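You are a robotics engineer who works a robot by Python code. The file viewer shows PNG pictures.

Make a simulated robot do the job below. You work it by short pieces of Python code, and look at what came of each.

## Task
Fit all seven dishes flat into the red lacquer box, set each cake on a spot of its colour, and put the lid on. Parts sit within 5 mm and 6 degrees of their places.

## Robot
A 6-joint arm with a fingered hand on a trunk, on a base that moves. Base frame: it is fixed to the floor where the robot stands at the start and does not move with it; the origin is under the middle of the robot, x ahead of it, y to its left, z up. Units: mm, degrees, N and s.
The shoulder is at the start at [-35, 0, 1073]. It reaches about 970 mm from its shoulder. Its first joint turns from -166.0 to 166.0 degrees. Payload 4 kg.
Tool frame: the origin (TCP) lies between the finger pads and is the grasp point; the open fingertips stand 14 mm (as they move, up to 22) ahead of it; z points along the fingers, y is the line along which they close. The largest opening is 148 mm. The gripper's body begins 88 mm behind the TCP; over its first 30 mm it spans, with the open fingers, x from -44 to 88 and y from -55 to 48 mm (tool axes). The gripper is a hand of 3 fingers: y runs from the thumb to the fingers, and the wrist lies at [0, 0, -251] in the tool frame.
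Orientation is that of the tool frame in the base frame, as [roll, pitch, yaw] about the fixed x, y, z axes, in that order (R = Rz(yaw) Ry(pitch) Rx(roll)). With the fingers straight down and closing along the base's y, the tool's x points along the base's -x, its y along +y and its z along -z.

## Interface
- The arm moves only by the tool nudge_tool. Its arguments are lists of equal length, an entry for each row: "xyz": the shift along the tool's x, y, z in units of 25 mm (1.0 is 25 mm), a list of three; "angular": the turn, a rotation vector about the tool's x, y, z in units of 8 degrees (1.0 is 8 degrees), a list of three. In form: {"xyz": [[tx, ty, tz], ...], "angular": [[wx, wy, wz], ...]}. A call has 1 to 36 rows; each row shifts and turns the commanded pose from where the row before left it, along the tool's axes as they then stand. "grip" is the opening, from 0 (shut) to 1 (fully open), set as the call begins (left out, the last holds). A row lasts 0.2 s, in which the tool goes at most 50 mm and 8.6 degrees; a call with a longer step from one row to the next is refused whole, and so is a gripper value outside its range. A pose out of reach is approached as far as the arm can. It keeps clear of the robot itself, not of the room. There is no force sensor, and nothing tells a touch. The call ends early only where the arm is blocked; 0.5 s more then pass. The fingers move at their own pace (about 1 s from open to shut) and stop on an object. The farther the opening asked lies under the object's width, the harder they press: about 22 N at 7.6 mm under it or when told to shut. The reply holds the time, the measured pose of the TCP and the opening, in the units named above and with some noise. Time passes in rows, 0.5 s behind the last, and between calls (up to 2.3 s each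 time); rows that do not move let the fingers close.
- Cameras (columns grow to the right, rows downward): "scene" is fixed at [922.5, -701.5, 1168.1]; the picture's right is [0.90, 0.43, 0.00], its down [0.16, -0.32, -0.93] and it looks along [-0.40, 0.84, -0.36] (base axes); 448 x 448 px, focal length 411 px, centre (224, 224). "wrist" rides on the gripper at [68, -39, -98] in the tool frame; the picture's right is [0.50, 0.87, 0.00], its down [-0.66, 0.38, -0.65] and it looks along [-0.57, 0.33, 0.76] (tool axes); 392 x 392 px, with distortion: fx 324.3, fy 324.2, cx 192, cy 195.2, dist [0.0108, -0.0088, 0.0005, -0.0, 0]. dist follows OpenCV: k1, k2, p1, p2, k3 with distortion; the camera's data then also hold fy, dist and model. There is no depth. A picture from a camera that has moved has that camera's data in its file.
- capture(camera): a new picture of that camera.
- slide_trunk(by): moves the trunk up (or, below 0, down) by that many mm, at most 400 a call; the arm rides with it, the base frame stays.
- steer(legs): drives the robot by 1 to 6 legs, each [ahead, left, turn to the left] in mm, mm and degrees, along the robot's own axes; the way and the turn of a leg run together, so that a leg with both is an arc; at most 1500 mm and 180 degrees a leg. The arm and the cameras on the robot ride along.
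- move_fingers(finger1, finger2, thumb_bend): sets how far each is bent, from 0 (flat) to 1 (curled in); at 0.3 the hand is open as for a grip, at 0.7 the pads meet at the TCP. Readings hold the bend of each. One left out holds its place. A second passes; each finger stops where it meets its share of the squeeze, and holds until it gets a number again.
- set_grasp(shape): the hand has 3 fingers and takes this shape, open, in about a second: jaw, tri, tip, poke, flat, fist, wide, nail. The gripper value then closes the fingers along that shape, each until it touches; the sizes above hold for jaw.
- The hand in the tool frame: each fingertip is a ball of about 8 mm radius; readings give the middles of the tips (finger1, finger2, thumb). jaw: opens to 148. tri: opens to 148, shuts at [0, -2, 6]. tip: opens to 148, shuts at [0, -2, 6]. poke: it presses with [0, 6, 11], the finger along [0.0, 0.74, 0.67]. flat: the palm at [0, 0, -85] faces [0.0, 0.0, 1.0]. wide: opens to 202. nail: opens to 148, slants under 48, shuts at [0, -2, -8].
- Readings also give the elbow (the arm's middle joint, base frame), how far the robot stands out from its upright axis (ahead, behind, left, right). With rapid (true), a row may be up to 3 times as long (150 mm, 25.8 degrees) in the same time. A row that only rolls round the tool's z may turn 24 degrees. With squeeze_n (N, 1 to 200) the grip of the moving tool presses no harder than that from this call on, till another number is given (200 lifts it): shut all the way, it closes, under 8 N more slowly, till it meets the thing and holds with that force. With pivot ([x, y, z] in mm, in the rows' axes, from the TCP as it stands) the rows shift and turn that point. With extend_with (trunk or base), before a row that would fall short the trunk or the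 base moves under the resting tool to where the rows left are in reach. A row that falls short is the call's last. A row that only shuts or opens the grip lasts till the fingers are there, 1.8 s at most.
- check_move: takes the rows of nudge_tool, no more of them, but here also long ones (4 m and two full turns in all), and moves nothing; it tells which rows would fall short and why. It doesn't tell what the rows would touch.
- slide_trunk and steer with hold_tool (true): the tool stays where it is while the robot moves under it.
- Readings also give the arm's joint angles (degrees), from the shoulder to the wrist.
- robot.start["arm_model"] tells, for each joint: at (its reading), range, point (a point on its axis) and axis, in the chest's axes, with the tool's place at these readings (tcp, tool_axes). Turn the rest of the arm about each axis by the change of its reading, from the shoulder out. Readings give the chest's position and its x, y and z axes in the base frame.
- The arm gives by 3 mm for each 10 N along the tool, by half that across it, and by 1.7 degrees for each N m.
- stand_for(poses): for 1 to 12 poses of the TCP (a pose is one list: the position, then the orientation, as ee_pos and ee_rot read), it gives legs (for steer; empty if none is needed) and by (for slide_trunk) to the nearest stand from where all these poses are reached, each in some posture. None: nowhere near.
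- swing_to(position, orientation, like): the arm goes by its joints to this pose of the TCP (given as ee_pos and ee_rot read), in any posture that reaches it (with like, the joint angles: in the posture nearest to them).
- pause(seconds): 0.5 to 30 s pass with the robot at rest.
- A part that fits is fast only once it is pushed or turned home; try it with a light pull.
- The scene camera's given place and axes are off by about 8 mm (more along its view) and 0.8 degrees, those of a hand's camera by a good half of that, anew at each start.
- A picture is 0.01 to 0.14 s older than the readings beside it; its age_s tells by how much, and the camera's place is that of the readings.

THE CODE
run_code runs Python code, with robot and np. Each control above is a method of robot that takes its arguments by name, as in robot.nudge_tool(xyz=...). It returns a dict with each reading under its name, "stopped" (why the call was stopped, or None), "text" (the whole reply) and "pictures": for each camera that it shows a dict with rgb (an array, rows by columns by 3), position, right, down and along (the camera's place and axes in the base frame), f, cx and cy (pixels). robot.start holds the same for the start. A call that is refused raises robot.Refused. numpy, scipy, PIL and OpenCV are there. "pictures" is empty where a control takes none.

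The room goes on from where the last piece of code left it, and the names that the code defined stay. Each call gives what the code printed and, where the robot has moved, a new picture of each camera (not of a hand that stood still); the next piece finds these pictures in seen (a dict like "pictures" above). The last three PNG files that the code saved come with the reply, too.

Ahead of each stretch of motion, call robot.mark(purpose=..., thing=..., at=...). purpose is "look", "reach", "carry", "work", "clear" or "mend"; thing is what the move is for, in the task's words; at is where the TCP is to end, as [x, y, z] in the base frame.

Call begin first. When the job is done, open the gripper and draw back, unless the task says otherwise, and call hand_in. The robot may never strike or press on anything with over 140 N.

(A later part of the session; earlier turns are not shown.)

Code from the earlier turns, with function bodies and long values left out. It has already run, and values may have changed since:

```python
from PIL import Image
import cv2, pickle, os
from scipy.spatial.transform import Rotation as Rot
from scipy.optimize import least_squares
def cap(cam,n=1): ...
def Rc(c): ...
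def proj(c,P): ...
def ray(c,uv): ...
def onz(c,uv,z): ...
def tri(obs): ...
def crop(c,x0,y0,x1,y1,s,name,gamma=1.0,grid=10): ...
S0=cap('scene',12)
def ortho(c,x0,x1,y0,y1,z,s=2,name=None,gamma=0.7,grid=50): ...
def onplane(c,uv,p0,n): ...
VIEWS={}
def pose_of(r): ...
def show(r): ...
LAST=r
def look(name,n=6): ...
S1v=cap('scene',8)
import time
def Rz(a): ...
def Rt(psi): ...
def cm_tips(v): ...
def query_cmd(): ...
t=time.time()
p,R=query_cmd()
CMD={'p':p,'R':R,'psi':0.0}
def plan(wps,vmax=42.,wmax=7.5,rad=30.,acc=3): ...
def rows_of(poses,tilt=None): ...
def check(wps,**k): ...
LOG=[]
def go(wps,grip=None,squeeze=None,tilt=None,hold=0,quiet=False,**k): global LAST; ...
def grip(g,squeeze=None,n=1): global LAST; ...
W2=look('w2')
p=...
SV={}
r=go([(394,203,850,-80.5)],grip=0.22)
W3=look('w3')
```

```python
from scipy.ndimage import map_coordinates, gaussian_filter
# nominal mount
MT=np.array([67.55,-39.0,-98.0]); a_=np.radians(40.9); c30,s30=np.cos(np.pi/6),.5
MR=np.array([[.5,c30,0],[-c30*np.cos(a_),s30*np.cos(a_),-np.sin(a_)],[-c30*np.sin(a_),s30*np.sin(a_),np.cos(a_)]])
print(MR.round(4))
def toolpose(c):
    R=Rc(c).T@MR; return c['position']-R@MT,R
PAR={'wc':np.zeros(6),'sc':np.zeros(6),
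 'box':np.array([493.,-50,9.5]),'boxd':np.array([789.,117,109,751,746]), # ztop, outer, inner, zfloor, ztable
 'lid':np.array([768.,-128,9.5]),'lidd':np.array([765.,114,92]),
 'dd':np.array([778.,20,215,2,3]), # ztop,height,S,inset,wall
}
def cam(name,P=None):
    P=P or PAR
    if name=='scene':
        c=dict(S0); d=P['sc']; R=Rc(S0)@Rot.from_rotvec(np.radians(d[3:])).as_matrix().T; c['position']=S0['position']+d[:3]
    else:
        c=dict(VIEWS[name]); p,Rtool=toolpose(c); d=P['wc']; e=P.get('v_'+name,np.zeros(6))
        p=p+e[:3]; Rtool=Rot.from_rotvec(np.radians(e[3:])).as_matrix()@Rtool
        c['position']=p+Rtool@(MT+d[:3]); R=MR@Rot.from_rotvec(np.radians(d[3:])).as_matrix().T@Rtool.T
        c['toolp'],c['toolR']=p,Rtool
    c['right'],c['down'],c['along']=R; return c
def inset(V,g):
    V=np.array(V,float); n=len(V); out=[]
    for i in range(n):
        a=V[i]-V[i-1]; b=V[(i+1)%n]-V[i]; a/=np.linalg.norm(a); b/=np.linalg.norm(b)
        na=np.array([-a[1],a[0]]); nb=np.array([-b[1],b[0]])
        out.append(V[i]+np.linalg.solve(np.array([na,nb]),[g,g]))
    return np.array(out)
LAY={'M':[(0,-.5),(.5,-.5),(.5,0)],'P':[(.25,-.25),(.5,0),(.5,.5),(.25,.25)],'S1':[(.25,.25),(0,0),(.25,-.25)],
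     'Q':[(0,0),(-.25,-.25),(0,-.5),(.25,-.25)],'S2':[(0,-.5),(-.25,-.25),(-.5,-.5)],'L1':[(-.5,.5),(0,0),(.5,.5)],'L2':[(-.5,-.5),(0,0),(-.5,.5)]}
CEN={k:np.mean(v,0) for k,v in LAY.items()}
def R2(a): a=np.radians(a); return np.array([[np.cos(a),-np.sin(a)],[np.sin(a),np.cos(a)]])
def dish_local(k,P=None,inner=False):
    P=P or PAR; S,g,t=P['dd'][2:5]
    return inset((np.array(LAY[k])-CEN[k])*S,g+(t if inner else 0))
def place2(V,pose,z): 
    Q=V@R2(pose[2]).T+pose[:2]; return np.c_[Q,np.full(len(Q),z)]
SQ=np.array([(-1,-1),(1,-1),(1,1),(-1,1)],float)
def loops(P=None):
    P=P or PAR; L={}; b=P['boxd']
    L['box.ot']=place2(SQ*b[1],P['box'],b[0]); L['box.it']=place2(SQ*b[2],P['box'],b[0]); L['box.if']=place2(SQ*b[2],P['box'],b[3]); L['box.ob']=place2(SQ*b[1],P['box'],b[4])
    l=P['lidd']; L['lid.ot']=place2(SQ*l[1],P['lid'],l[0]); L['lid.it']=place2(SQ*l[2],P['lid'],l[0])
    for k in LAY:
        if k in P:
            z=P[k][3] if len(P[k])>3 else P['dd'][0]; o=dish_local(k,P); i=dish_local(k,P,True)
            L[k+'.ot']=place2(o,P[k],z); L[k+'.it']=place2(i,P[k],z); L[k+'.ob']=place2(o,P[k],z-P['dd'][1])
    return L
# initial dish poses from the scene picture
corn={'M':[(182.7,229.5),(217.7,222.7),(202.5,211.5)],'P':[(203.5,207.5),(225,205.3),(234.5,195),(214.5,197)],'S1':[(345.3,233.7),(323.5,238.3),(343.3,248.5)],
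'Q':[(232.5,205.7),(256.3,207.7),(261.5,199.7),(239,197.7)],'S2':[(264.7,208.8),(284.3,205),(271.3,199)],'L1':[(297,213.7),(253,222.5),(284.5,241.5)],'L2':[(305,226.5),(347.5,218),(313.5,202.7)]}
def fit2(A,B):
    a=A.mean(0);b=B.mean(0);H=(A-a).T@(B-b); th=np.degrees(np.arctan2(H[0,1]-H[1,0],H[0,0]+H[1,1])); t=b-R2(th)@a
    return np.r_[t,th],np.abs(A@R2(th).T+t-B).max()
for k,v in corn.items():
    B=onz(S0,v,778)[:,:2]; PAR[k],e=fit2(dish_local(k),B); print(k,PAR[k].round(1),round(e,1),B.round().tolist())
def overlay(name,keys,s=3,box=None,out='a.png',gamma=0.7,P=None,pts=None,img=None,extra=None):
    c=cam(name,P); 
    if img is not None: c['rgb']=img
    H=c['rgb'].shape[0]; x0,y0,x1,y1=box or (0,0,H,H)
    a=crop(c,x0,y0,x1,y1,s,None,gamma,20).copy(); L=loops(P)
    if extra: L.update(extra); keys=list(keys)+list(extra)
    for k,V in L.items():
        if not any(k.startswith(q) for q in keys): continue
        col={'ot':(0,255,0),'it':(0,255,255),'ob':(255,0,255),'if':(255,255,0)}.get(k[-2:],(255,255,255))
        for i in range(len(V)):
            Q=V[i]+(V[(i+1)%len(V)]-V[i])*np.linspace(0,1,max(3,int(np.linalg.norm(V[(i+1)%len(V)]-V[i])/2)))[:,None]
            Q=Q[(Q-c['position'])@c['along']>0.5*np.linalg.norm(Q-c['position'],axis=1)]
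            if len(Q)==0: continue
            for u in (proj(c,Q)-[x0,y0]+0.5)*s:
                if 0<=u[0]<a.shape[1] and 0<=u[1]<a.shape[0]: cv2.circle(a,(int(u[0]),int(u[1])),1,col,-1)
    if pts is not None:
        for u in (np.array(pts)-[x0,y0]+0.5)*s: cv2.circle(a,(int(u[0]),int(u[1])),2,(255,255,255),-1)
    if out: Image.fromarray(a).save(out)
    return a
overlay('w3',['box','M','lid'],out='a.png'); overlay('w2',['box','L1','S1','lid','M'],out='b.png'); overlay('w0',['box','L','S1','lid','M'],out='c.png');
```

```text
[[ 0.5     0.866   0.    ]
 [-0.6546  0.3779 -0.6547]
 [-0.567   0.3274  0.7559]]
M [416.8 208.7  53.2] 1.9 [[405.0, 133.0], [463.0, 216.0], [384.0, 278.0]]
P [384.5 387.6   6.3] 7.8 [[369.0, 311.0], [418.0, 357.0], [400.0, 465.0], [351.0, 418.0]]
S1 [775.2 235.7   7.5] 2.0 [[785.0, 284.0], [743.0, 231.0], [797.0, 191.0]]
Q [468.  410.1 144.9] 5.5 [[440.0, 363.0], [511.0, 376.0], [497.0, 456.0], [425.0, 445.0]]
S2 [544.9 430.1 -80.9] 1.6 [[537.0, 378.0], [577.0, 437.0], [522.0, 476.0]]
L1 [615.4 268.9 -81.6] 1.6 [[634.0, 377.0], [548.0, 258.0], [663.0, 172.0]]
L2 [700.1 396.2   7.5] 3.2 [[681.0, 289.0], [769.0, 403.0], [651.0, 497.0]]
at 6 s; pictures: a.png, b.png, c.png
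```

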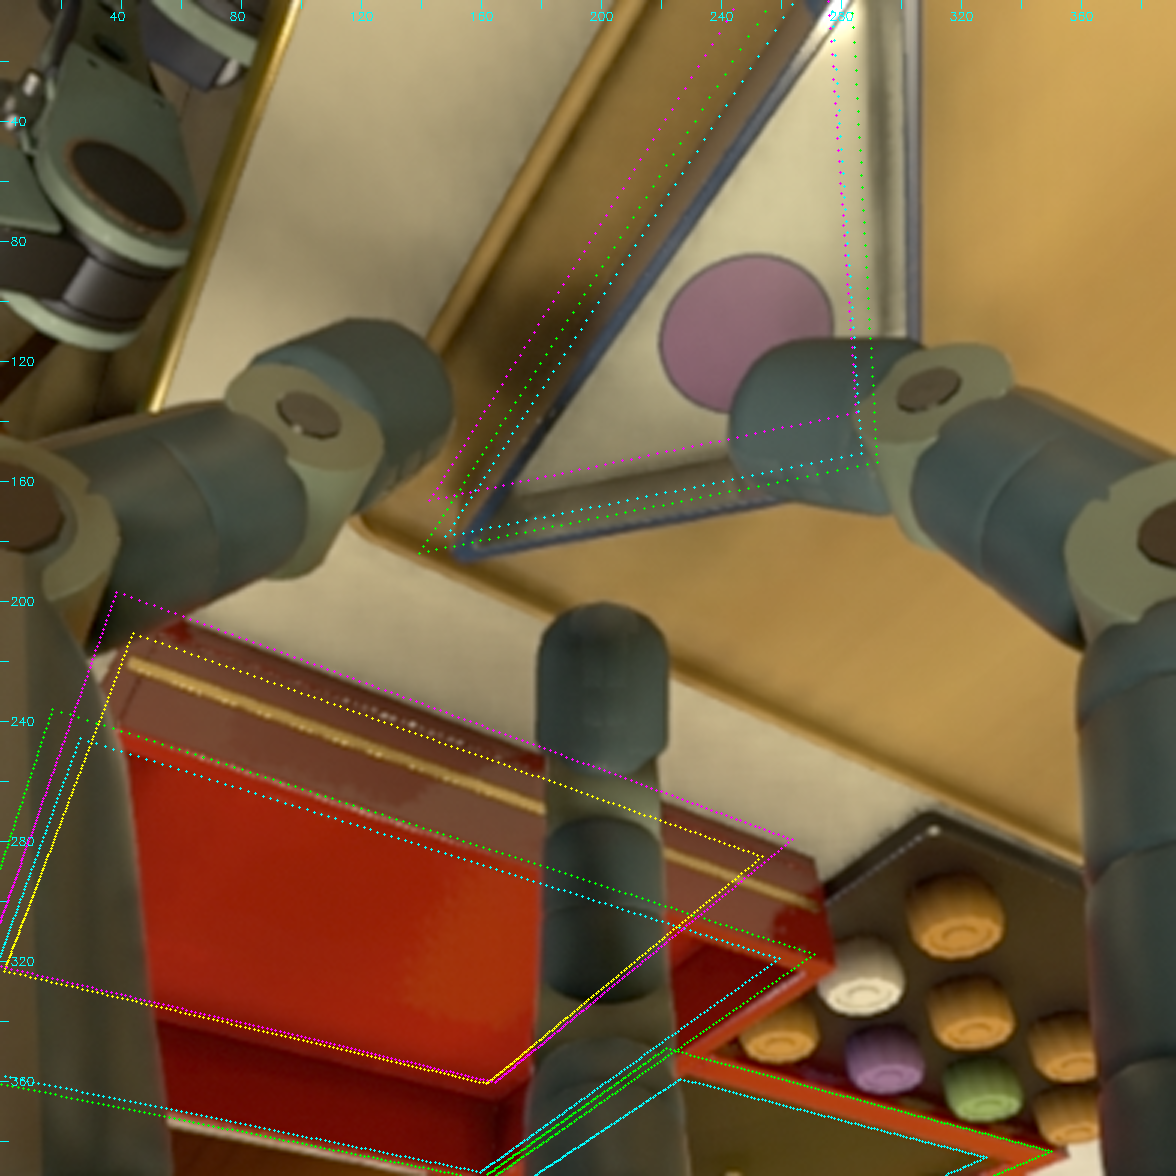

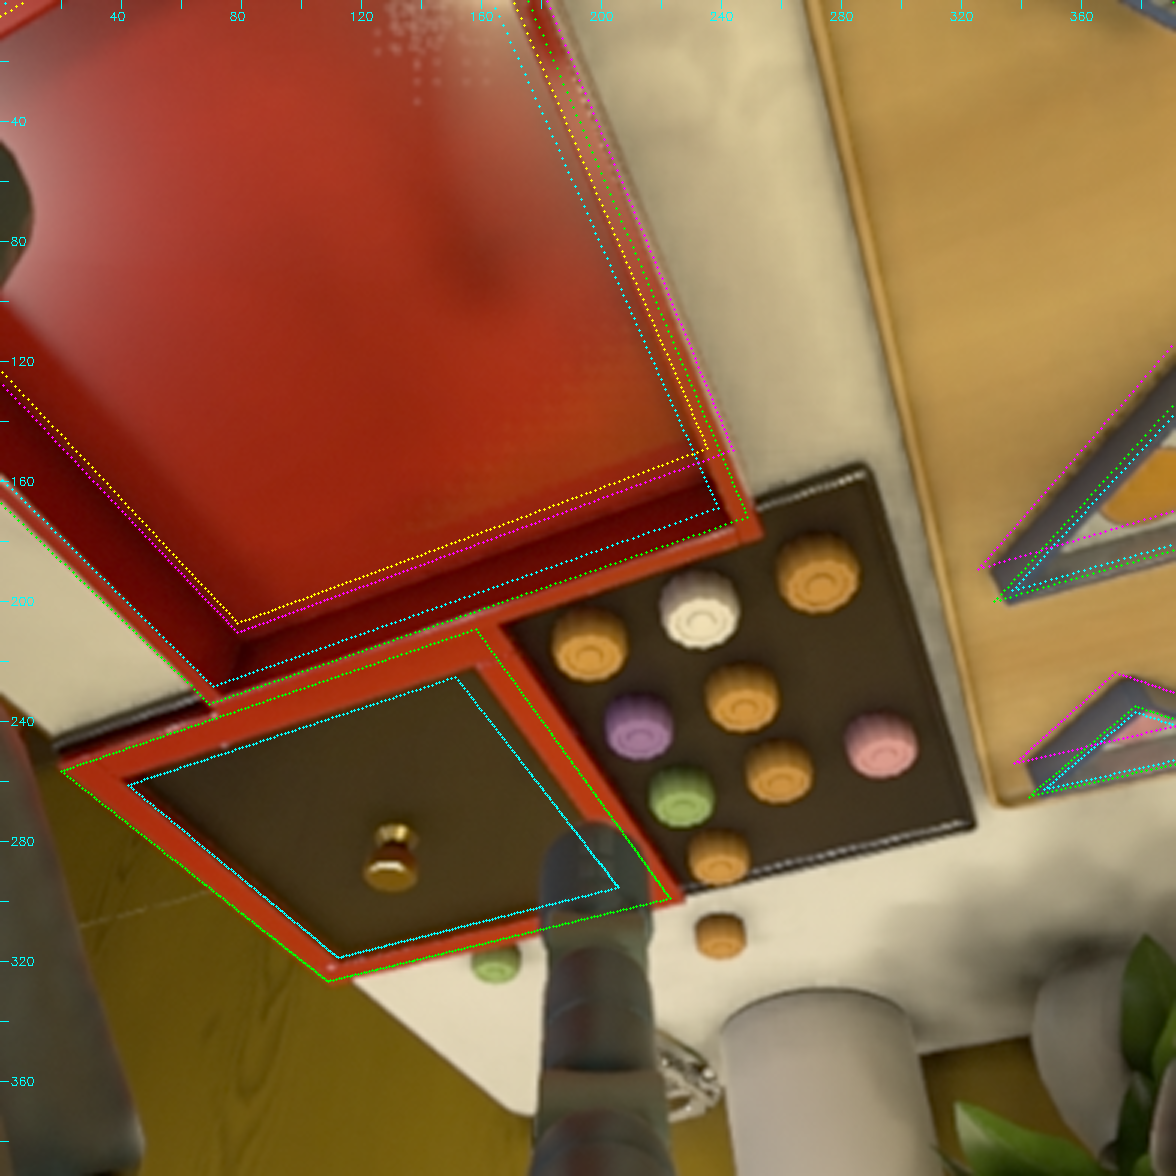

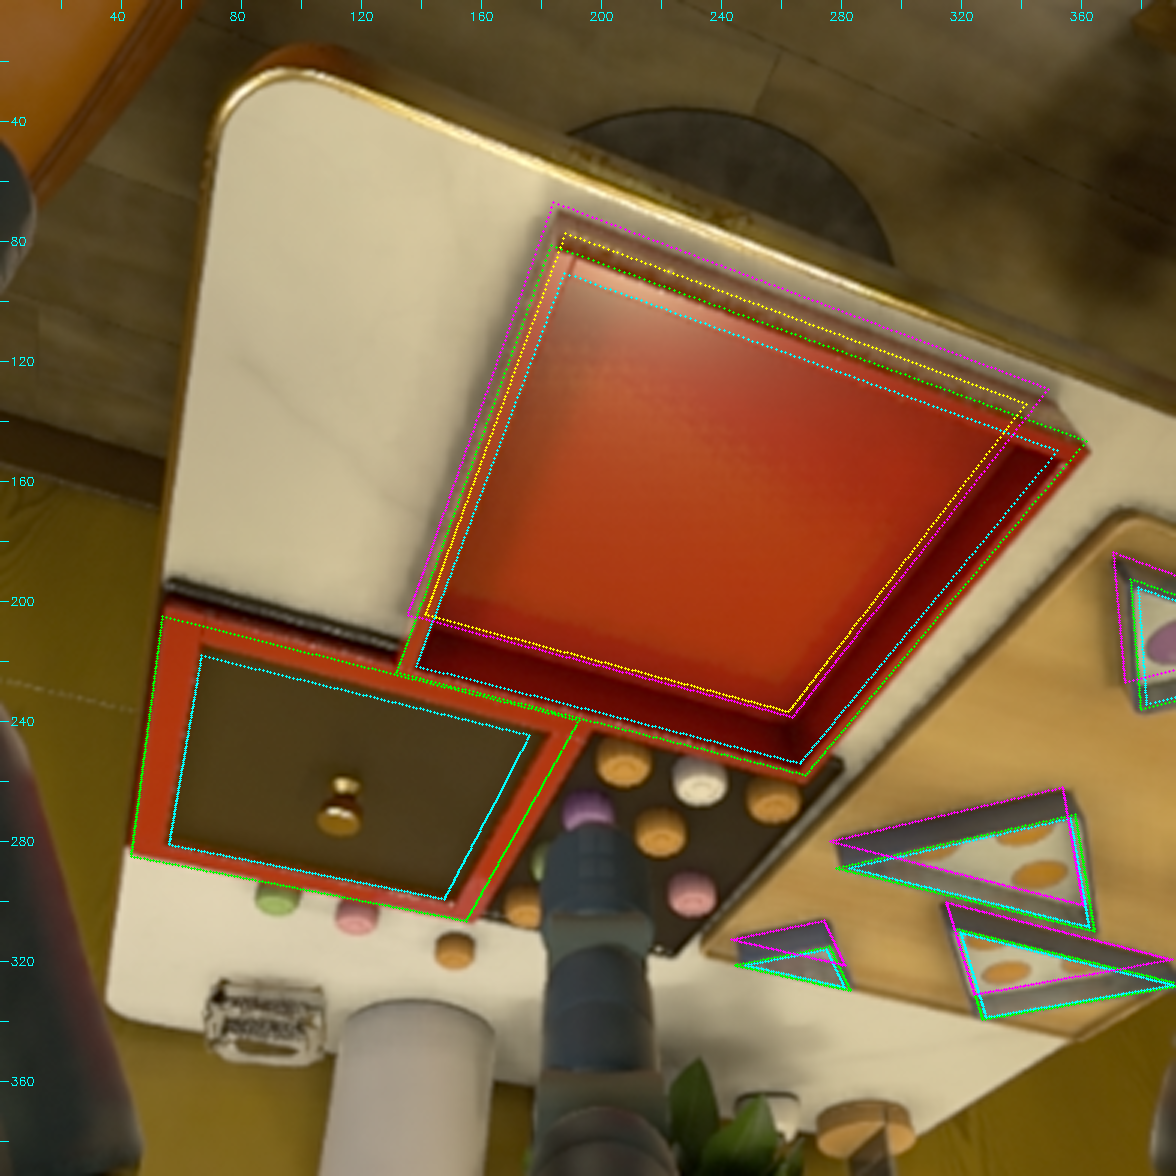

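```python
PO=[] # (view, feature, uv)
def add(v,d):
    for k,uv in d.items(): PO.append((v,k,np.array(uv,float)))
add('scene',{'box.ot0':(91,280.5),'box.ot1':(209.7,298.5),'box.ot2':(242,245.5),'box.ot3':(147,233.7),'box.ob0':(93,298.3),'box.ob1':(210,318),
 'lid.ot0':(196.2,355.8),'lid.ot1':(365.3,389.2),'lid.ot2':(362,297.5),'lid.ot3':(237.5,279.8),'lid.it0':(215,349),'lid.it1':(348.7,374.5),'lid.it2':(349.5,302),'lid.it3':(245.3,286.7),
 'o3':(265.2,253.3),'wh':(260.7,262.8),'o1':(255.8,273.2),'o5':(287.5,265.8),'pu':(284,276.7),'p1':(317.2,259.7),'o7':(315.3,269.8),'g1':(313.3,280.8),'o9':(343.8,284.8),'oF':(393.5,302.7),'pF':(384.2,325.7),'gF':(382.5,346),'knob':(289.3,312)})
for k,v in corn.items(): add('scene',{k+'.ot%d'%i:u for i,u in enumerate(v)})
add('w0',{'box.ot0':(185.3,82),'box.ot1':(132.3,222.3),'box.ot2':(268,260.5),'box.ot3':(362.3,150.2),'box.ob0':(185.5,69.3),'box.ob3':(351.5,134),'L1.ot2':(280,288.5),'L1.ot1':(360.5,271),'L1.ot0':(365.5,311),'L2.ot0':(316,308.5),'L2.ot1':(324.5,339),'M.ot0':(376,193.5),'M.ot1':(379,237),
 'lid.ot0':(54.5,200.3),'lid.ot1':(42.7,283.5),'lid.ot2':(157.7,307),'lid.it0':(66.5,214.3),'lid.it3':(183,243.5),
 'o1':(207.1,255.1),'wh':(233.1,261.9),'o3':(257.5,267.5),'o5':(219.5,278.9),'p1':(230.3,299.5),'knob':(112.7,273),'gF':(92,300.3),'pF':(118.3,306.7),'oF':(151,318.3)})
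add('w1',{'box.ot2':(348.2,194.5),'box.ot1':(189.2,141.8),'lid.ot0':(93.8,111.8),'lid.ot3':(265.2,169.5),'lid.ot2':(201.8,265.5),'lid.ot1':(69.5,233.5),'lid.it0':(106.8,132.8),'lid.it3':(244.8,175.8),'lid.it2':(195.2,256.8),'lid.it1':(84.2,230.5),
 'o1':(272.2,192.2),'wh':(301.5,201.5),'o3':(329.5,210.5),'pu':(253.8,218.8),'o5':(281.2,226.8),'g1':(237.2,241.8),'o7':(263.5,248.8),'p1':(288.5,255.5),'o9':(222.8,261.8),'gF':(124.5,257.8),'pF':(154.8,266.5),'knob':(157,215.3)})
add('w2',{'box.ot2':(253.8,179.5),'box.it1':(72.8,231.2),'lid.ot2':(227.5,300.5),'lid.ot1':(111.2,327.8),'lid.ot0':(19.5,254.2),'lid.it0':(40.2,258.5),'lid.it3':(158.8,221.8),'lid.it1':(113.8,320.2),'L1.ot2':(335.5,200.8),
 'o1':(196.2,217.8),'wh':(233.5,206.2),'o3':(272.8,194.5),'pu':(212.5,245.5),'o5':(247.5,235.8),'g1':(226.8,268.2),'o7':(259.5,259.5),'p1':(294.2,250.8),'o9':(239.5,288.2),'gF':(164.5,322.8),'oF':(239.8,313.8),'knob':(129.7,291)})
add('w3',{'box.ot2':(277.8,322.2),'M.ot0':(151.2,186.2),'lid.ot2':(355.5,384.5),'box.ob2':(270.5,285.5),'o3':(318.8,311.2),'wh':(286.8,331.2),'o1':(259.2,348.5),'o5':(323.8,343.2),'pu':(294.5,358.2),'g1':(326.8,367.8)})
CAKES=['o1','wh','o3','pu','o5','g1','o7','p1','o9','gF','pF','oF']
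for k in CAKES+['knob']:
    PAR[k]=tri([(cam(v),u) for v,f,u in PO if f==k])[0]
for v in VIEWS: PAR['v_'+v]=np.zeros(6)
PRI={'wc':(np.zeros(6),np.array([3,3,3,.4,.4,.4])),'sc':(np.zeros(6),np.array([7,7,7,.7,.7,.7])),'dd':(PAR['dd'].copy(),np.array([10,5,10,1.5,1.]))}
VSIG=np.array([.4,.4,.4,.06,.06,.06])
EO=[] # edge obs: (view, loopkey, edge index, uv array, weight)
def feat(f,P,L):
    return L[f[:-1]][int(f[-1])] if '.' in f else P[f]
def solve(keys,po=None,eo=None,P0=None,pw=1.0,verbose=True,extra=None):
    po=PO if po is None else po; eo=EO if eo is None else eo; P0=P0 or PAR
    sizes=[len(P0[k]) for k in keys]; x0=np.concatenate([P0[k] for k in keys])
    vs=sorted(set([o[0] for o in po]+[o[0] for o in eo]))
    def unpack(x):
        P=dict(P0); i=0
        for k,n in zip(keys,sizes): P[k]=x[i:i+n]; i+=n
        return P
    def res(x,split=False):
        P=unpack(x); L=loops(P); C={v:cam(v,P) for v in vs}; r1=[];r2=[];r3=[]
        for v in vs:
            oo=[o for o in po if o[0]==v]
            if oo: r1.append((proj(C[v],[feat(o[1],P,L) for o in oo])-np.array([o[2] for o in oo])).ravel()*pw)
        for v,k,i,uv,w in eo:
            c=C[v]; V=L[k]; n=np.cross(V[i]-c['position'],V[(i+1)%len(V)]-c['position']); n/=np.linalg.norm(n)
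            r2.append(ray(c,uv)@n*c['f']*w)
        for k in keys:
            if k in PRI: r3.append((P[k]-PRI[k][0])/PRI[k][1]*0.5)
            elif k.startswith('v_'): r3.append(P[k]/(VSIG*(5 if k=='v_w1' else 1))*0.5)
        if extra: r3.append(np.atleast_1d(extra(P,C,L)))
        if split: return r1,r2,r3
        return np.concatenate(r1+r2+r3)
    s=least_squares(res,x0,loss='soft_l1',f_scale=0.7,x_scale='jac',max_nfev=40)
    P=unpack(s.x); sd=unpack(0.5*np.sqrt(np.abs(np.diag(np.linalg.pinv(s.jac.T@s.jac)))))
    if verbose:
        r1,r2,r3=res(s.x,True)
        if r1: print('pt rms',[round(float(np.sqrt(np.mean((r/pw)**2))),2) for r in r1])
        if r2: print('edge',[(o[0],o[1],o[2],len(r),round(float(np.mean(r/o[4])),1),round(float(np.std(r/o[4])),1)) for o,r in zip(eo,r2) if verbose>1 or abs(np.mean(r/o[4]))>0.7 or np.std(r/o[4])>0.7])
        for k in keys: print(k,P[k].round(2),'+-',sd[k].round(2))
    return P
allk=['wc','sc','box','boxd','lid','lidd','dd']+list(LAY)+CAKES+['knob']+['v_'+v for v in VIEWS]
PRI['boxd']=(PAR['boxd'].copy(),np.array([20,20,20,20,20.]))
PAR=solve(allk)
overlay('w3',['box','M','lid'],out='a.png'); overlay('w2',['box','L1','S1','lid','M'],out='b.png'); overlay('scene',['box','L','S','lid','M','P','Q'],box=(80,185,370,400),s=5,out='c.png');
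```

```text
pt rms [0.3, 0.45, 0.43, 0.5, 0.38]
wc [-1.25 -5.19 -0.11  0.25 -0.36 -0.32] +- [1.35 1.73 2.64 0.09 0.1  0.21]
sc [-0.8   5.21  0.25 -0.3  -0.03 -0.15] +- [2.99 2.66 3.11 0.1  0.12 0.22]
box [498.25 -53.1    9.08] +- [0.78 1.06 0.22]
boxd [789.5  118.   110.28 751.   749.37] +- [ 2.8   0.39  0.91 20.    2.88]
lid [ 769.04 -128.75    9.23] +- [0.94 1.06 0.23]
lidd [765.32 118.96  97.82] +- [2.85 0.44 0.39]
dd [775.26  20.   220.35   2.64   3.  ] +- [2.86 5.   3.58 0.62 1.  ]
M [421.28 207.09  52.86] +- [1.38 1.43 0.51]
P [390.76 384.26   7.79] +- [2.76 4.15 0.91]
S1 [777.79 234.89   7.44] +- [1.54 2.77 0.96]
Q [473.76 405.59 143.51] +- [2.43 3.72 1.2 ]
S2 [550.02 425.36 -81.82] +- [2.35 3.66 1.27]
L1 [617.76 270.95 -82.06] +- [1.41 1.41 0.38]
L2 [704.32 391.89   7.61] +- [1.93 2.13 0.51]
o1 [658.78   3.11 769.88] +- [0.87 0.97 2.89]
wh [650.82  52.92 769.6 ] +- [0.89 0.93 2.88]
o3 [643.04 102.18 769.28] +- [0.95 0.92 2.86]
pu [715.46  12.49 770.22] +- [0.96 0.97 2.88]
o5 [708.06  61.94 769.86] +- [0.98 0.94 2.87]
g1 [772.55  21.52 769.95] +- [1.09 1.04 2.89]
o7 [764.87  71.39 769.38] +- [1.19 1.12 2.96]
p1 [757.32 120.89 768.94] +- [1.28 1.16 2.97]
o9 [830.02  31.29 770.04] +- [1.27 1.24 2.97]
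gF [ 916.81 -122.9   764.21] +- [1.4  1.45 2.94]
pF [913.8  -64.47 763.15] +- [1.41 1.5  2.99]
oF [921.74  17.78 762.68] +- [1.46 1.46 2.98]
knob [ 769.13 -128.71  787.49] +- [1.09 1.13 2.87]
v_w0 [ 0.06  0.11  0.18  0.   -0.02 -0.01] +- [0.4  0.4  0.39 0.05 0.05 0.05]
v_w1 [-1.05 -0.16  0.01 -0.02 -0.17 -0.01] +- [1.01 1.13 1.1  0.16 0.15 0.11]
v_w2 [-0.07 -0.3  -0.04  0.   -0.   -0.02] +- [0.38 0.43 0.36 0.06 0.05 0.06]
v_w3 [ 0.05  0.15 -0.13  0.01  0.01  0.05] +- [0.39 0.41 0.4  0.06 0.06 0.07]
at 6 s; pictures: a.png, b.png, c.png
```

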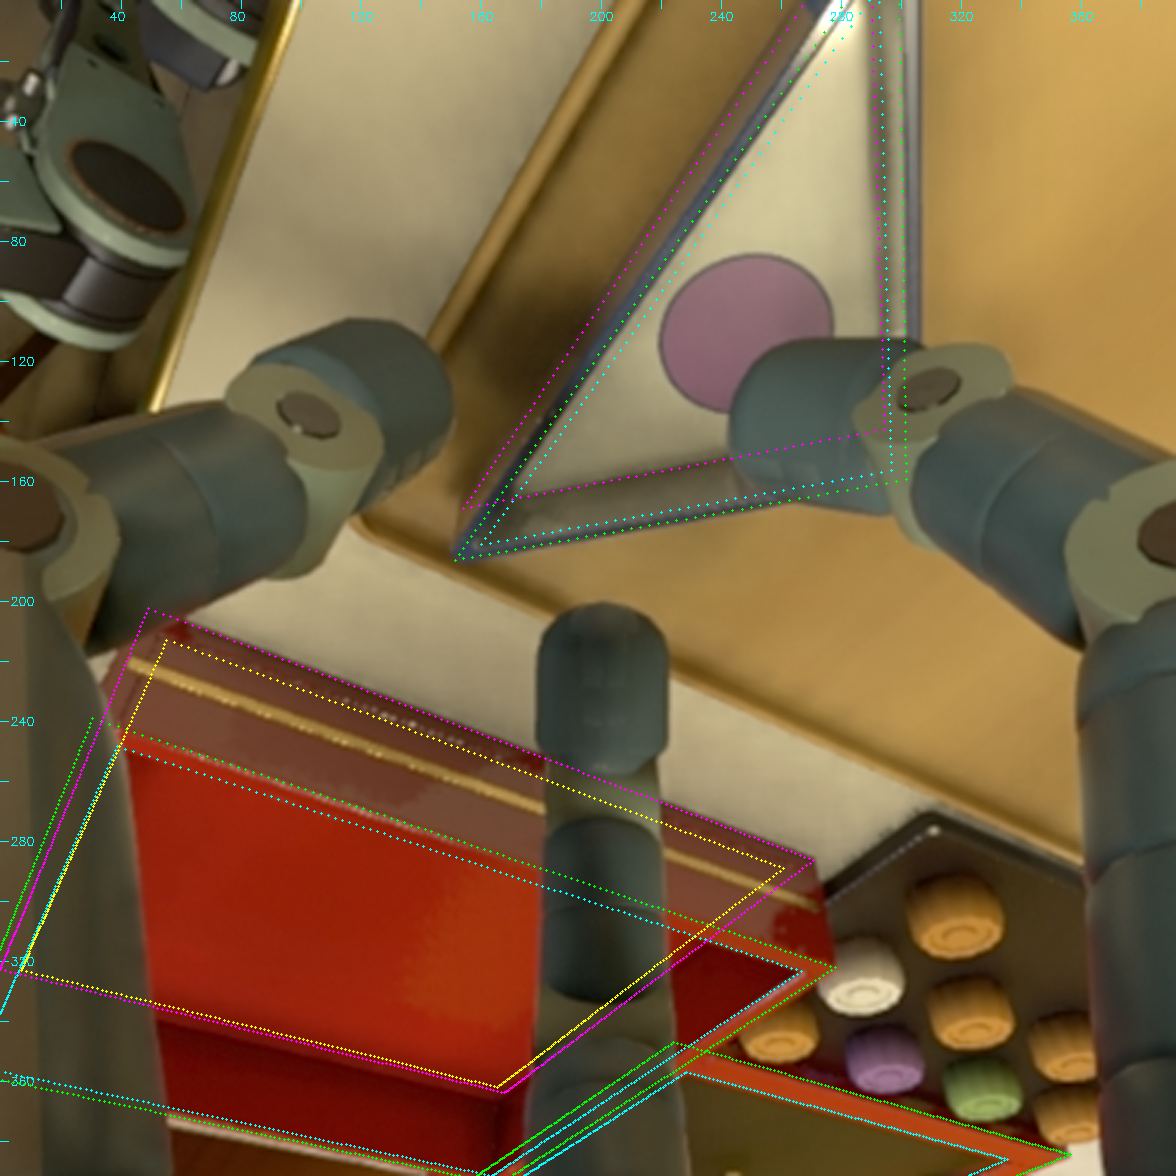

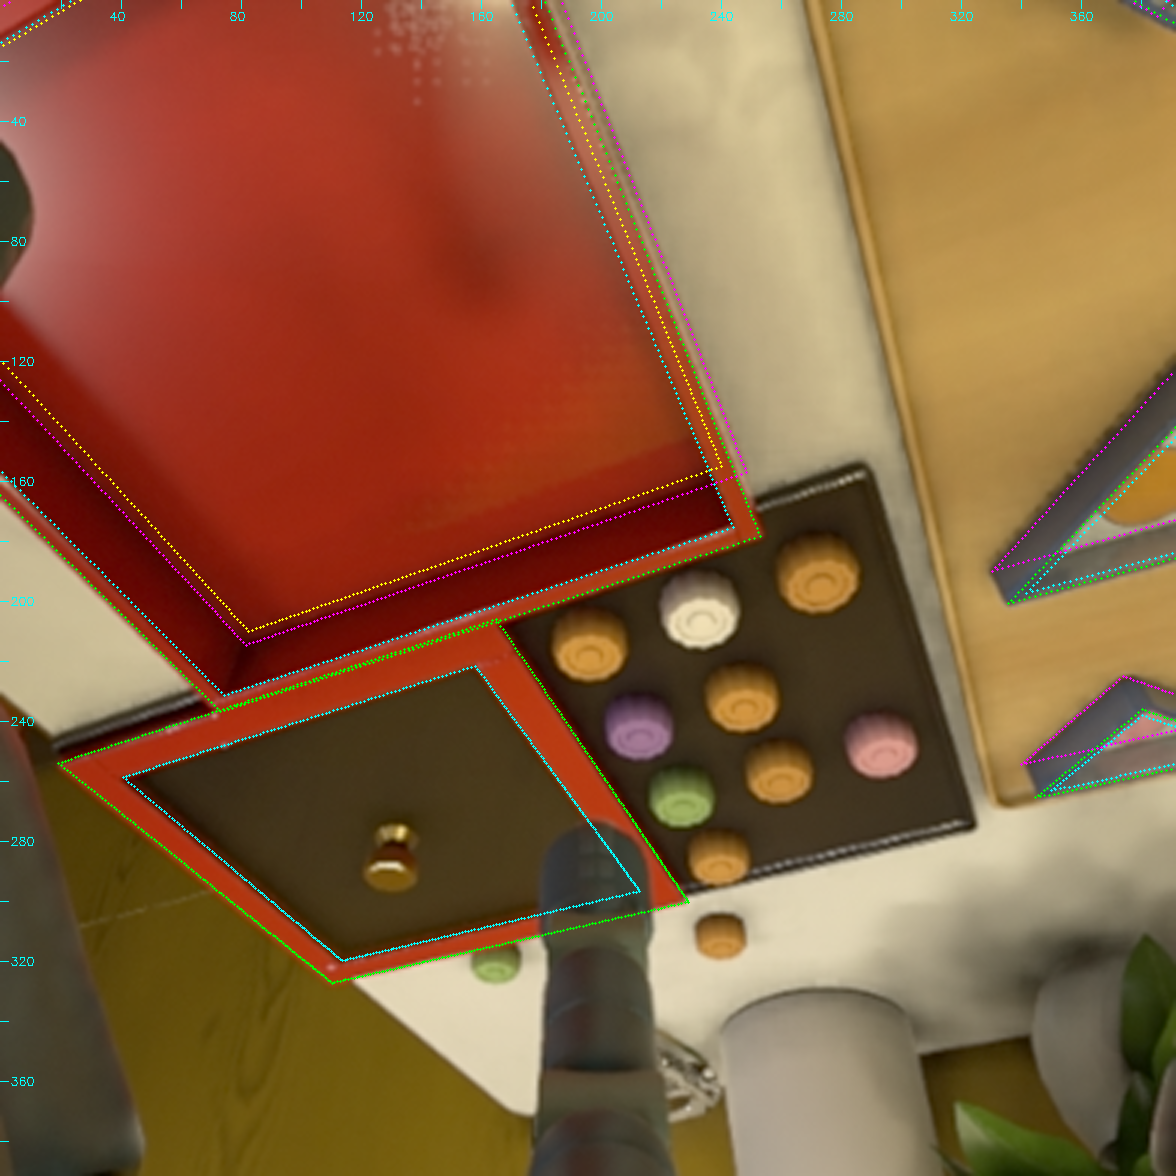

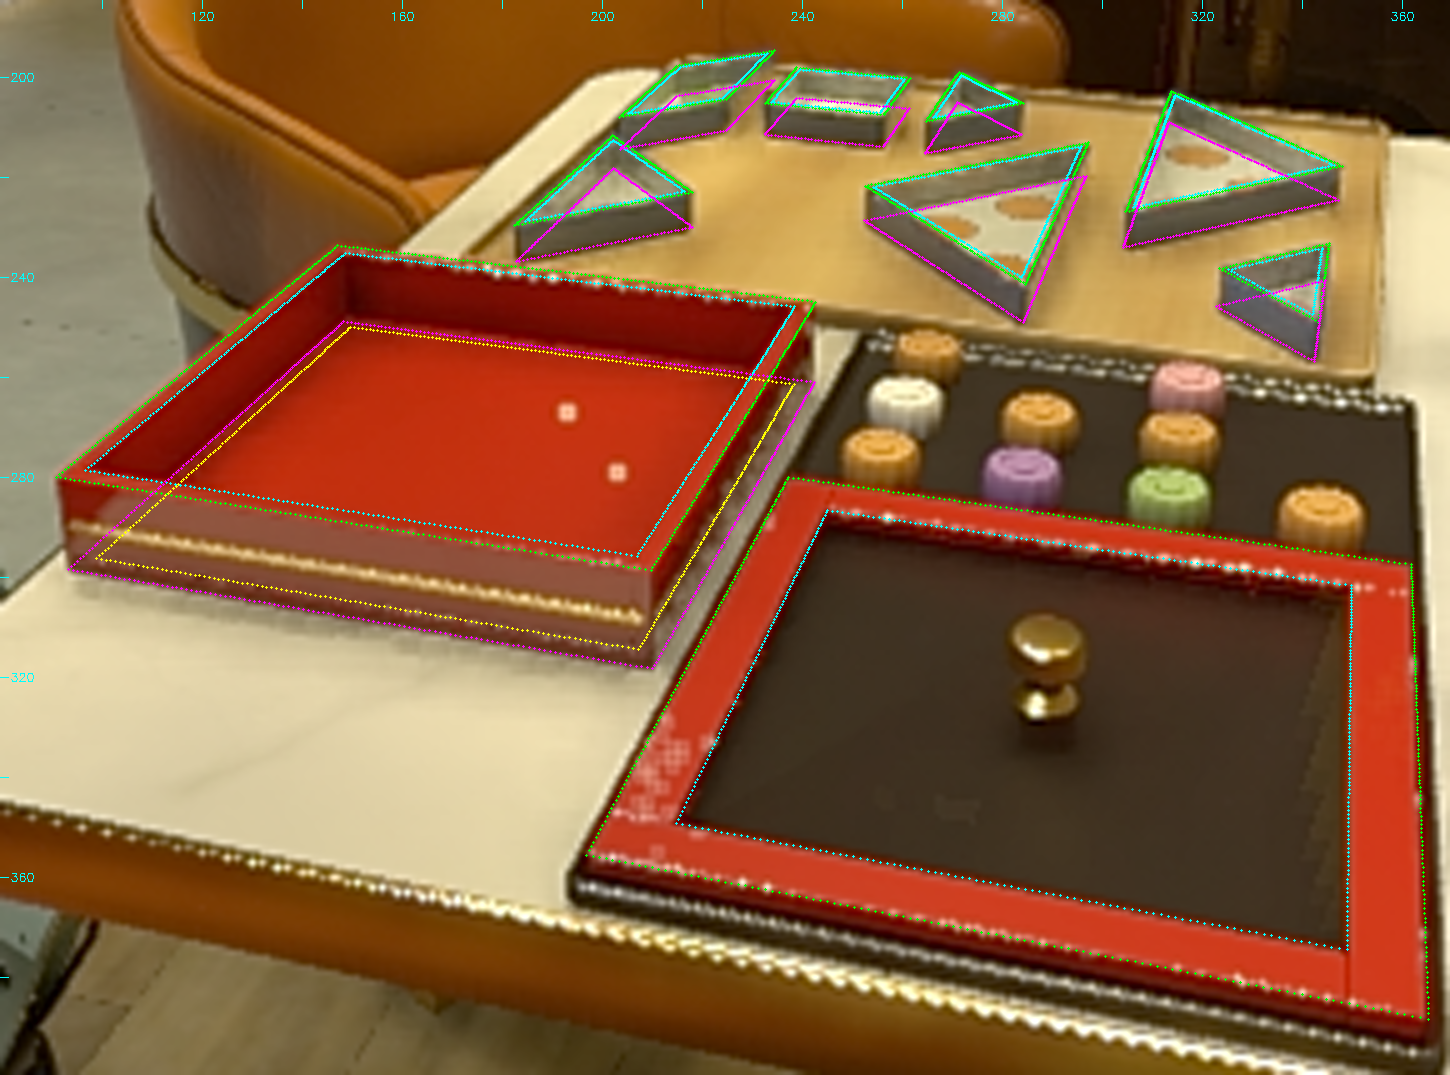

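```python
def finger_chain(tip):
    tip=np.array(tip,float); r=np.hypot(*tip[:2]); u=np.r_[tip[:2]/r,0]; ez=np.array([0,0,1.])
    b=np.array([34.,-87]); t=np.array([r,tip[2]]); d=np.linalg.norm(t-b); l1,l2=51,54.5; d=min(d,l1+l2-1e-3)
    a=np.arctan2(t[0]-b[0],t[1]-b[1])+np.arccos((l1*l1+d*d-l2*l2)/(2*l1*d))
    j=b+l1*np.array([np.sin(a),np.cos(a)])
    return [u*q[0]+ez*q[1] for q in (b,j,t)]
def finger_mask(name,P=None,rad=13.):
    c=cam(name,P); m=np.zeros(c['rgb'].shape[:2],np.uint8)
    if name=='scene': return m
    for tip in c['tips'] if 'tips' in c else robot.start['fingertips']:
        ch=finger_chain(tip)
        for a,b in zip(ch[:-1],ch[1:]):
            for s in np.linspace(0,1,25):
                Q=c['toolp']+c['toolR']@(a+(b-a)*s); dep=(Q-c['position'])@c['along']
                if dep<25: continue
                q=Rc(c)@(Q-c['position']); u=q[:2]/q[2]*c['f']+[c['cx'],c['cy']]
                cv2.circle(m,(int(u[0]),int(u[1])),int(rad*c['f']/dep*np.linalg.norm(q)/q[2]),1,-1)
    return m
def walls(P,present):
    L=loops(P); Wl=[]
    for k in present:
        z1=L[k+'.ot'][0,2]; z0=z1-(40 if k=='box' else 12 if k=='lid' else P['dd'][1])
        for s in ('.ot','.it'):
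            V=L[k+s]
            for i in range(len(V)): Wl.append((V[i,:2],V[(i+1)%len(V),:2],z0,z1))
    return Wl
def occluded(c,Q,Wl,marg=0.0):
    o=c['position']; D=Q-o; occ=np.zeros(len(Q),bool); ln=np.linalg.norm(D,axis=1)
    for a,b,z0,z1 in Wl:
        e=b-a; den=D[:,0]*e[1]-D[:,1]*e[0]+1e-12; w=a-o[:2]
        t=(w[0]*e[1]-w[1]*e[0])/den; s=(w[0]*D[:,1]-w[1]*D[:,0])/den; z=o[2]+t*D[:,2]
        occ|=(t>0)&(t<1-0.5/ln)&(s>-0.01)&(s<1.01)&(z>z0)&(z<z1+np.where(t<1-9/ln,marg,0))
    return occ
def find_edge(name,key,i,P=None,w=3.0,present=(),mask=None,end=7.,seg=8,minc=4.,chan=None):
    c=cam(name,P); V=loops(P)[key]; a,b=V[i],V[(i+1)%len(V)]; Ln=np.linalg.norm(b-a)
    s=np.linspace(end/Ln,1-end/Ln,400); Q=a+(b-a)*s[:,None]
    ok=(Q-c['position'])@c['along']>0.7*np.linalg.norm(Q-c['position'],axis=1)
    if ok.sum()<5: return np.zeros((0,2))
    Q=Q[ok]; uv=proj(c,Q); d=np.r_[0,np.cumsum(np.linalg.norm(np.diff(uv,axis=0),axis=1))]
    idx=np.unique(np.searchsorted(d,np.arange(0,d[-1],1.0))); Q=Q[idx]; uv=uv[idx]; H=c['rgb'].shape[0]
    if len(uv)<4: return np.zeros((0,2))
    t=uv[-1]-uv[0]; t/=np.linalg.norm(t); n=np.array([-t[1],t[0]])
    ok=(uv.min(1)>w+2)&(uv.max(1)<H-w-3)
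    ui=np.clip(uv.round().astype(int),0,H-1)
    if mask is not None: ok&=mask[ui[:,1],ui[:,0]]==0
    if present: ok&=~occluded(c,Q,walls(P or PAR,present),2.0)
    img=255*(np.clip(c['rgb'],0,255)/255)**1.0; offs=np.arange(-w-1,w+1.01,0.25); out=[]
    ids=np.where(ok)[0]; groups=np.split(ids,np.where(np.diff(ids)>1)[0]+1)
    for g in groups:
        if len(g)<seg*0.6: continue
        for h in np.array_split(g,max(1,len(g)//seg)):
            pp=uv[h][:,None,:]+offs[None,:,None]*n
            prof=np.stack([map_coordinates(img[:,:,ch],[pp[...,1],pp[...,0]],order=1).mean(0) for ch in range(3)],-1)
            gr=(prof[4:]-prof[:-4]); gm=np.linalg.norm(gr,axis=1) if chan is None else np.abs(gr@np.array(chan)); o2=offs[2:-2]; gm=gaussian_filter(gm,1.5)
            sc=gm*np.exp(-0.5*(o2/(1.3*w))**2); j=int(np.argmax(sc))
            while 0<j<len(gm)-1 and (gm[j+1]>gm[j] or gm[j-1]>gm[j]): j+=1 if gm[j+1]>gm[j] else -1
            if j in(0,len(gm)-1) or gm[j]<minc: continue
            dj=0.5*(gm[j-1]-gm[j+1])/(gm[j-1]-2*gm[j]+gm[j+1]-1e-9)
            out.append(uv[h].mean(0)+(o2[j]+dj*0.25)*n)
    return np.array(out).reshape(-1,2)
def facing(name,k,P=None):
    c=cam(name,P); V=loops(P)[k+'.ot']; f=[]
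    for i in range(len(V)):
        e=V[(i+1)%len(V)]-V[i]; n=np.array([e[1],-e[0],0])/np.linalg.norm(e); f.append((c['position']-V[i])@n)
    return f   # >0: outer face seen
def auto_edges(name,k,P=None,w=3.0,present=(),bottom=False,both=False,wt=1.0,**kw):
    m=finger_mask(name,P); E=[]
    for i,f in enumerate(facing(name,k,P)):
        ks=['.it' if f>-1.5 else '.ot']
        if both: ks=['.it','.ot']
        if bottom and f>15: ks.append('.ob')
        for s in ks:
            uv=find_edge(name,k+s,i,P,w,present,m,**kw)
            if len(uv)>=2: E.append((name,k+s,i,uv,wt))
    return E
def pts_of(E,v): 
    a=[e[3] for e in E if e[0]==v]; return np.concatenate(a) if a else np.zeros((0,2))
PAR['dd'][2:]=[218,1.2,2.5]; PAR['boxd'][3]=755
PO=[o for o in PO if not (o[1].split('.')[0] in LAY and o[0]!='scene')]
ALLP=['box','lid']+list(LAY)
for it,w in enumerate((4.5,2.5)):
    EO=[]
    for v,objs in {'w3':['M'],'w2':['L1','S1'],'w1':['L1','S1'],'w0':['L1','L2','S1','M']}.items():
        for k in objs: EO+=auto_edges(v,k,w=w if v=='w3' else 2.0,present=ALLP,bottom=False)
    for v,ee in {'w0':[('box.ot',2),('box.it',2),('box.it',1),('box.it',0),('box.ob',3)],'w1':[('box.it',1),('box.it',2),('box.ot',2),('box.ot',1),('box.ob',0)],'w2':[('box.it',0),('box.ot',0),('box.it',1),('box.it',2),('box.it',3),('box.if',1)],'w3':[('box.ob',2),('box.ot',2),('box.ot',0),('box.if',0),('box.ot',1)],'scene':[('box.ot',3),('box.it',3),('box.ot',2),('box.ot',0),('box.if',2),('box.ob',0),('box.ot',1)]}.items():
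        m=finger_mask(v)
        for key,i in ee:
            uv=find_edge(v,key,i,w=2.0 if key!='box.if' else 3,present=['box'],mask=m)
            if len(uv)>1: EO.append((v,key,i,uv,0.6))
    PAR=solve(allk,po=[o for o in PO if o[1].split('.')[0] not in ('M','L1','L2','S1')],verbose=2*it)
c=cam('w3'); ex={}
for j,t in enumerate(c['tips']):
    C=c['toolp']+c['toolR']@np.array(t); d=C-c['position']; d/=np.linalg.norm(d); u=np.cross(d,[0,0,1]); u/=np.linalg.norm(u); v=np.cross(d,u)
    ex['tip%d'%j]=np.array([C+8*(np.cos(a)*u+np.sin(a)*v) for a in np.linspace(0,2*np.pi,20,endpoint=False)])
overlay('w3',['box','M'],out='a.png',pts=pts_of(EO,'w3'),extra=ex); overlay('w2',['box','L1','S1','lid','M'],out='b.png',pts=pts_of(EO,'w2'));
```

```text
pt rms [0.33, 0.55, 0.44, 0.52, 0.42]
edge [('w3', 'M.ot', 0, 10, 0.0, 0.0), ('w3', 'M.ot', 1, 14, 0.0, 0.3), ('w3', 'M.it', 2, 26, 0.0, 0.1), ('w2', 'L1.it', 1, 7, -0.0, 0.2), ('w2', 'L1.ot', 2, 5, -0.0, 0.1), ('w1', 'S1.it', 1, 3, -0.1, 0.3), ('w0', 'L1.it', 1, 8, 0.1, 0.3), ('w0', 'L1.ot', 2, 7, 0.1, 0.3), ('w0', 'L2.ot', 0, 3, -0.0, 0.0), ('w0', 'L2.it', 2, 2, -0.0, 0.1), ('w0', 'S1.it', 1, 3, 0.0, 0.1), ('w0', 'S1.ot', 2, 4, 0.0, 0.1), ('w0', 'box.ot', 2, 17, 0.1, 0.2), ('w0', 'box.it', 2, 16, 0.1, 0.2), ('w0', 'box.it', 1, 15, -0.1, 0.2), ('w0', 'box.it', 0, 16, 0.1, 0.4), ('w0', 'box.ob', 3, 21, -0.0, 0.1), ('w1', 'box.it', 1, 18, -0.2, 0.1), ('w1', 'box.it', 2, 5, 0.2, 0.0), ('w1', 'box.ot', 2, 4, 0.1, 0.0), ('w1', 'box.ot', 1, 19, 0.3, 0.1), ('w1', 'box.ob', 0, 15, 0.2, 0.1), ('w2', 'box.it', 0, 5, 0.2, 0.0), ('w2', 'box.ot', 0, 4, 0.3, 0.3), ('w2', 'box.it', 1, 21, -0.1, 0.2), ('w2', 'box.it', 2, 22, 0.1, 0.4), ('w2', 'box.if', 1, 19, 0.1, 0.1), ('w3', 'box.ob', 2, 16, 0.1, 0.0), ('w3', 'box.ot', 2, 16, 0.1, 0.1), ('w3',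 'box.if', 0, 6, 0.0, 0.0), ('w3', 'box.ot', 1, 5, 0.6, 0.1), ('scene', 'box.ot', 3, 8, 0.3, 0.3), ('scene', 'box.it', 3, 5, 0.1, 0.0), ('scene', 'box.ot', 2, 11, -0.6, 1.1), ('scene', 'box.ot', 0, 13, 0.0, 0.3), ('scene', 'box.if', 2, 9, -0.2, 0.1), ('scene', 'box.ob', 0, 14, 0.0, 0.1), ('scene', 'box.ot', 1, 7, 0.2, 0.1)]
wc [-1.29 -3.26  0.25  0.17 -0.39 -0.27] +- [1.28 1.58 2.62 0.08 0.09 0.2 ]
sc [-1.16  8.51  0.15 -0.29  0.06 -0.17] +- [2.88 2.5  3.04 0.11 0.1  0.21]
box [498.34 -51.14   9.09] +- [0.75 0.99 0.2 ]
boxd [790.96 118.07 110.52 757.98 750.25] +- [2.73 0.34 0.33 2.81 2.77]
lid [ 768.67 -126.7     9.14] +- [0.89 0.98 0.22]
lidd [766.47 118.66  97.53] +- [2.79 0.42 0.37]
dd [777.26  20.   218.85   2.05   1.93] +- [3.15 5.   6.66 0.92 0.9 ]
M [422.13 207.46  52.8 ] +- [1.61 1.31 0.22]
P [391.55 385.11   8.14] +- [3.66 6.09 0.93]
S1 [782.37 233.05   8.14] +- [2.64 3.19 2.25]
Q [474.53 405.87 143.48] +- [3.14 5.71 1.22]
S2 [550.79 425.26 -81.65] +- [2.88 5.8  1.26]
L1 [619.35 268.39 -81.97] +- [2.1  2.14 0.63]
L2 [704.27 395.72   8.  ] +- [3.09 3.84 1.16]
o1 [658.78   4.78 771.23] +- [0.84 0.96 2.83]
wh [650.86  54.36 770.97] +- [0.87 0.95 2.81]
o3 [643.15 103.35 770.69] +- [0.93 0.95 2.8 ]
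pu [715.31  14.02 771.54] +- [0.94 0.98 2.82]
o5 [707.93  63.23 771.2 ] +- [0.95 0.96 2.81]
g1 [772.24  22.91 771.25] +- [1.07 1.04 2.83]
o7 [764.62  72.53 770.82] +- [1.16 1.14 2.9 ]
p1 [757.09 121.85 770.48] +- [1.24 1.18 2.91]
o9 [829.57  32.55 771.37] +- [1.23 1.23 2.91]
gF [ 916.07 -121.17  765.4 ] +- [1.34 1.36 2.87]
pF [913.08 -62.94 764.4 ] +- [1.36 1.45 2.92]
oF [921.05  19.01 764.06] +- [1.41 1.43 2.92]
knob [ 768.73 -126.7   788.57] +- [1.04 1.06 2.81]
v_w0 [ 0.03  0.07  0.27  0.02 -0.04 -0.02] +- [0.39 0.39 0.41 0.06 0.06 0.05]
v_w1 [-1.05  0.94 -0.01 -0.11 -0.19 -0.09] +- [0.86 0.9  0.98 0.14 0.13 0.09]
v_w2 [-0.03 -0.31 -0.13  0.01  0.02 -0.03] +- [0.38 0.43 0.37 0.05 0.05 0.05]
v_w3 [ 0.04  0.15 -0.13  0.02  0.02  0.08] +- [0.4  0.41 0.4  0.06 0.06 0.08]
at 6 s; pictures: a.png, b.png
```

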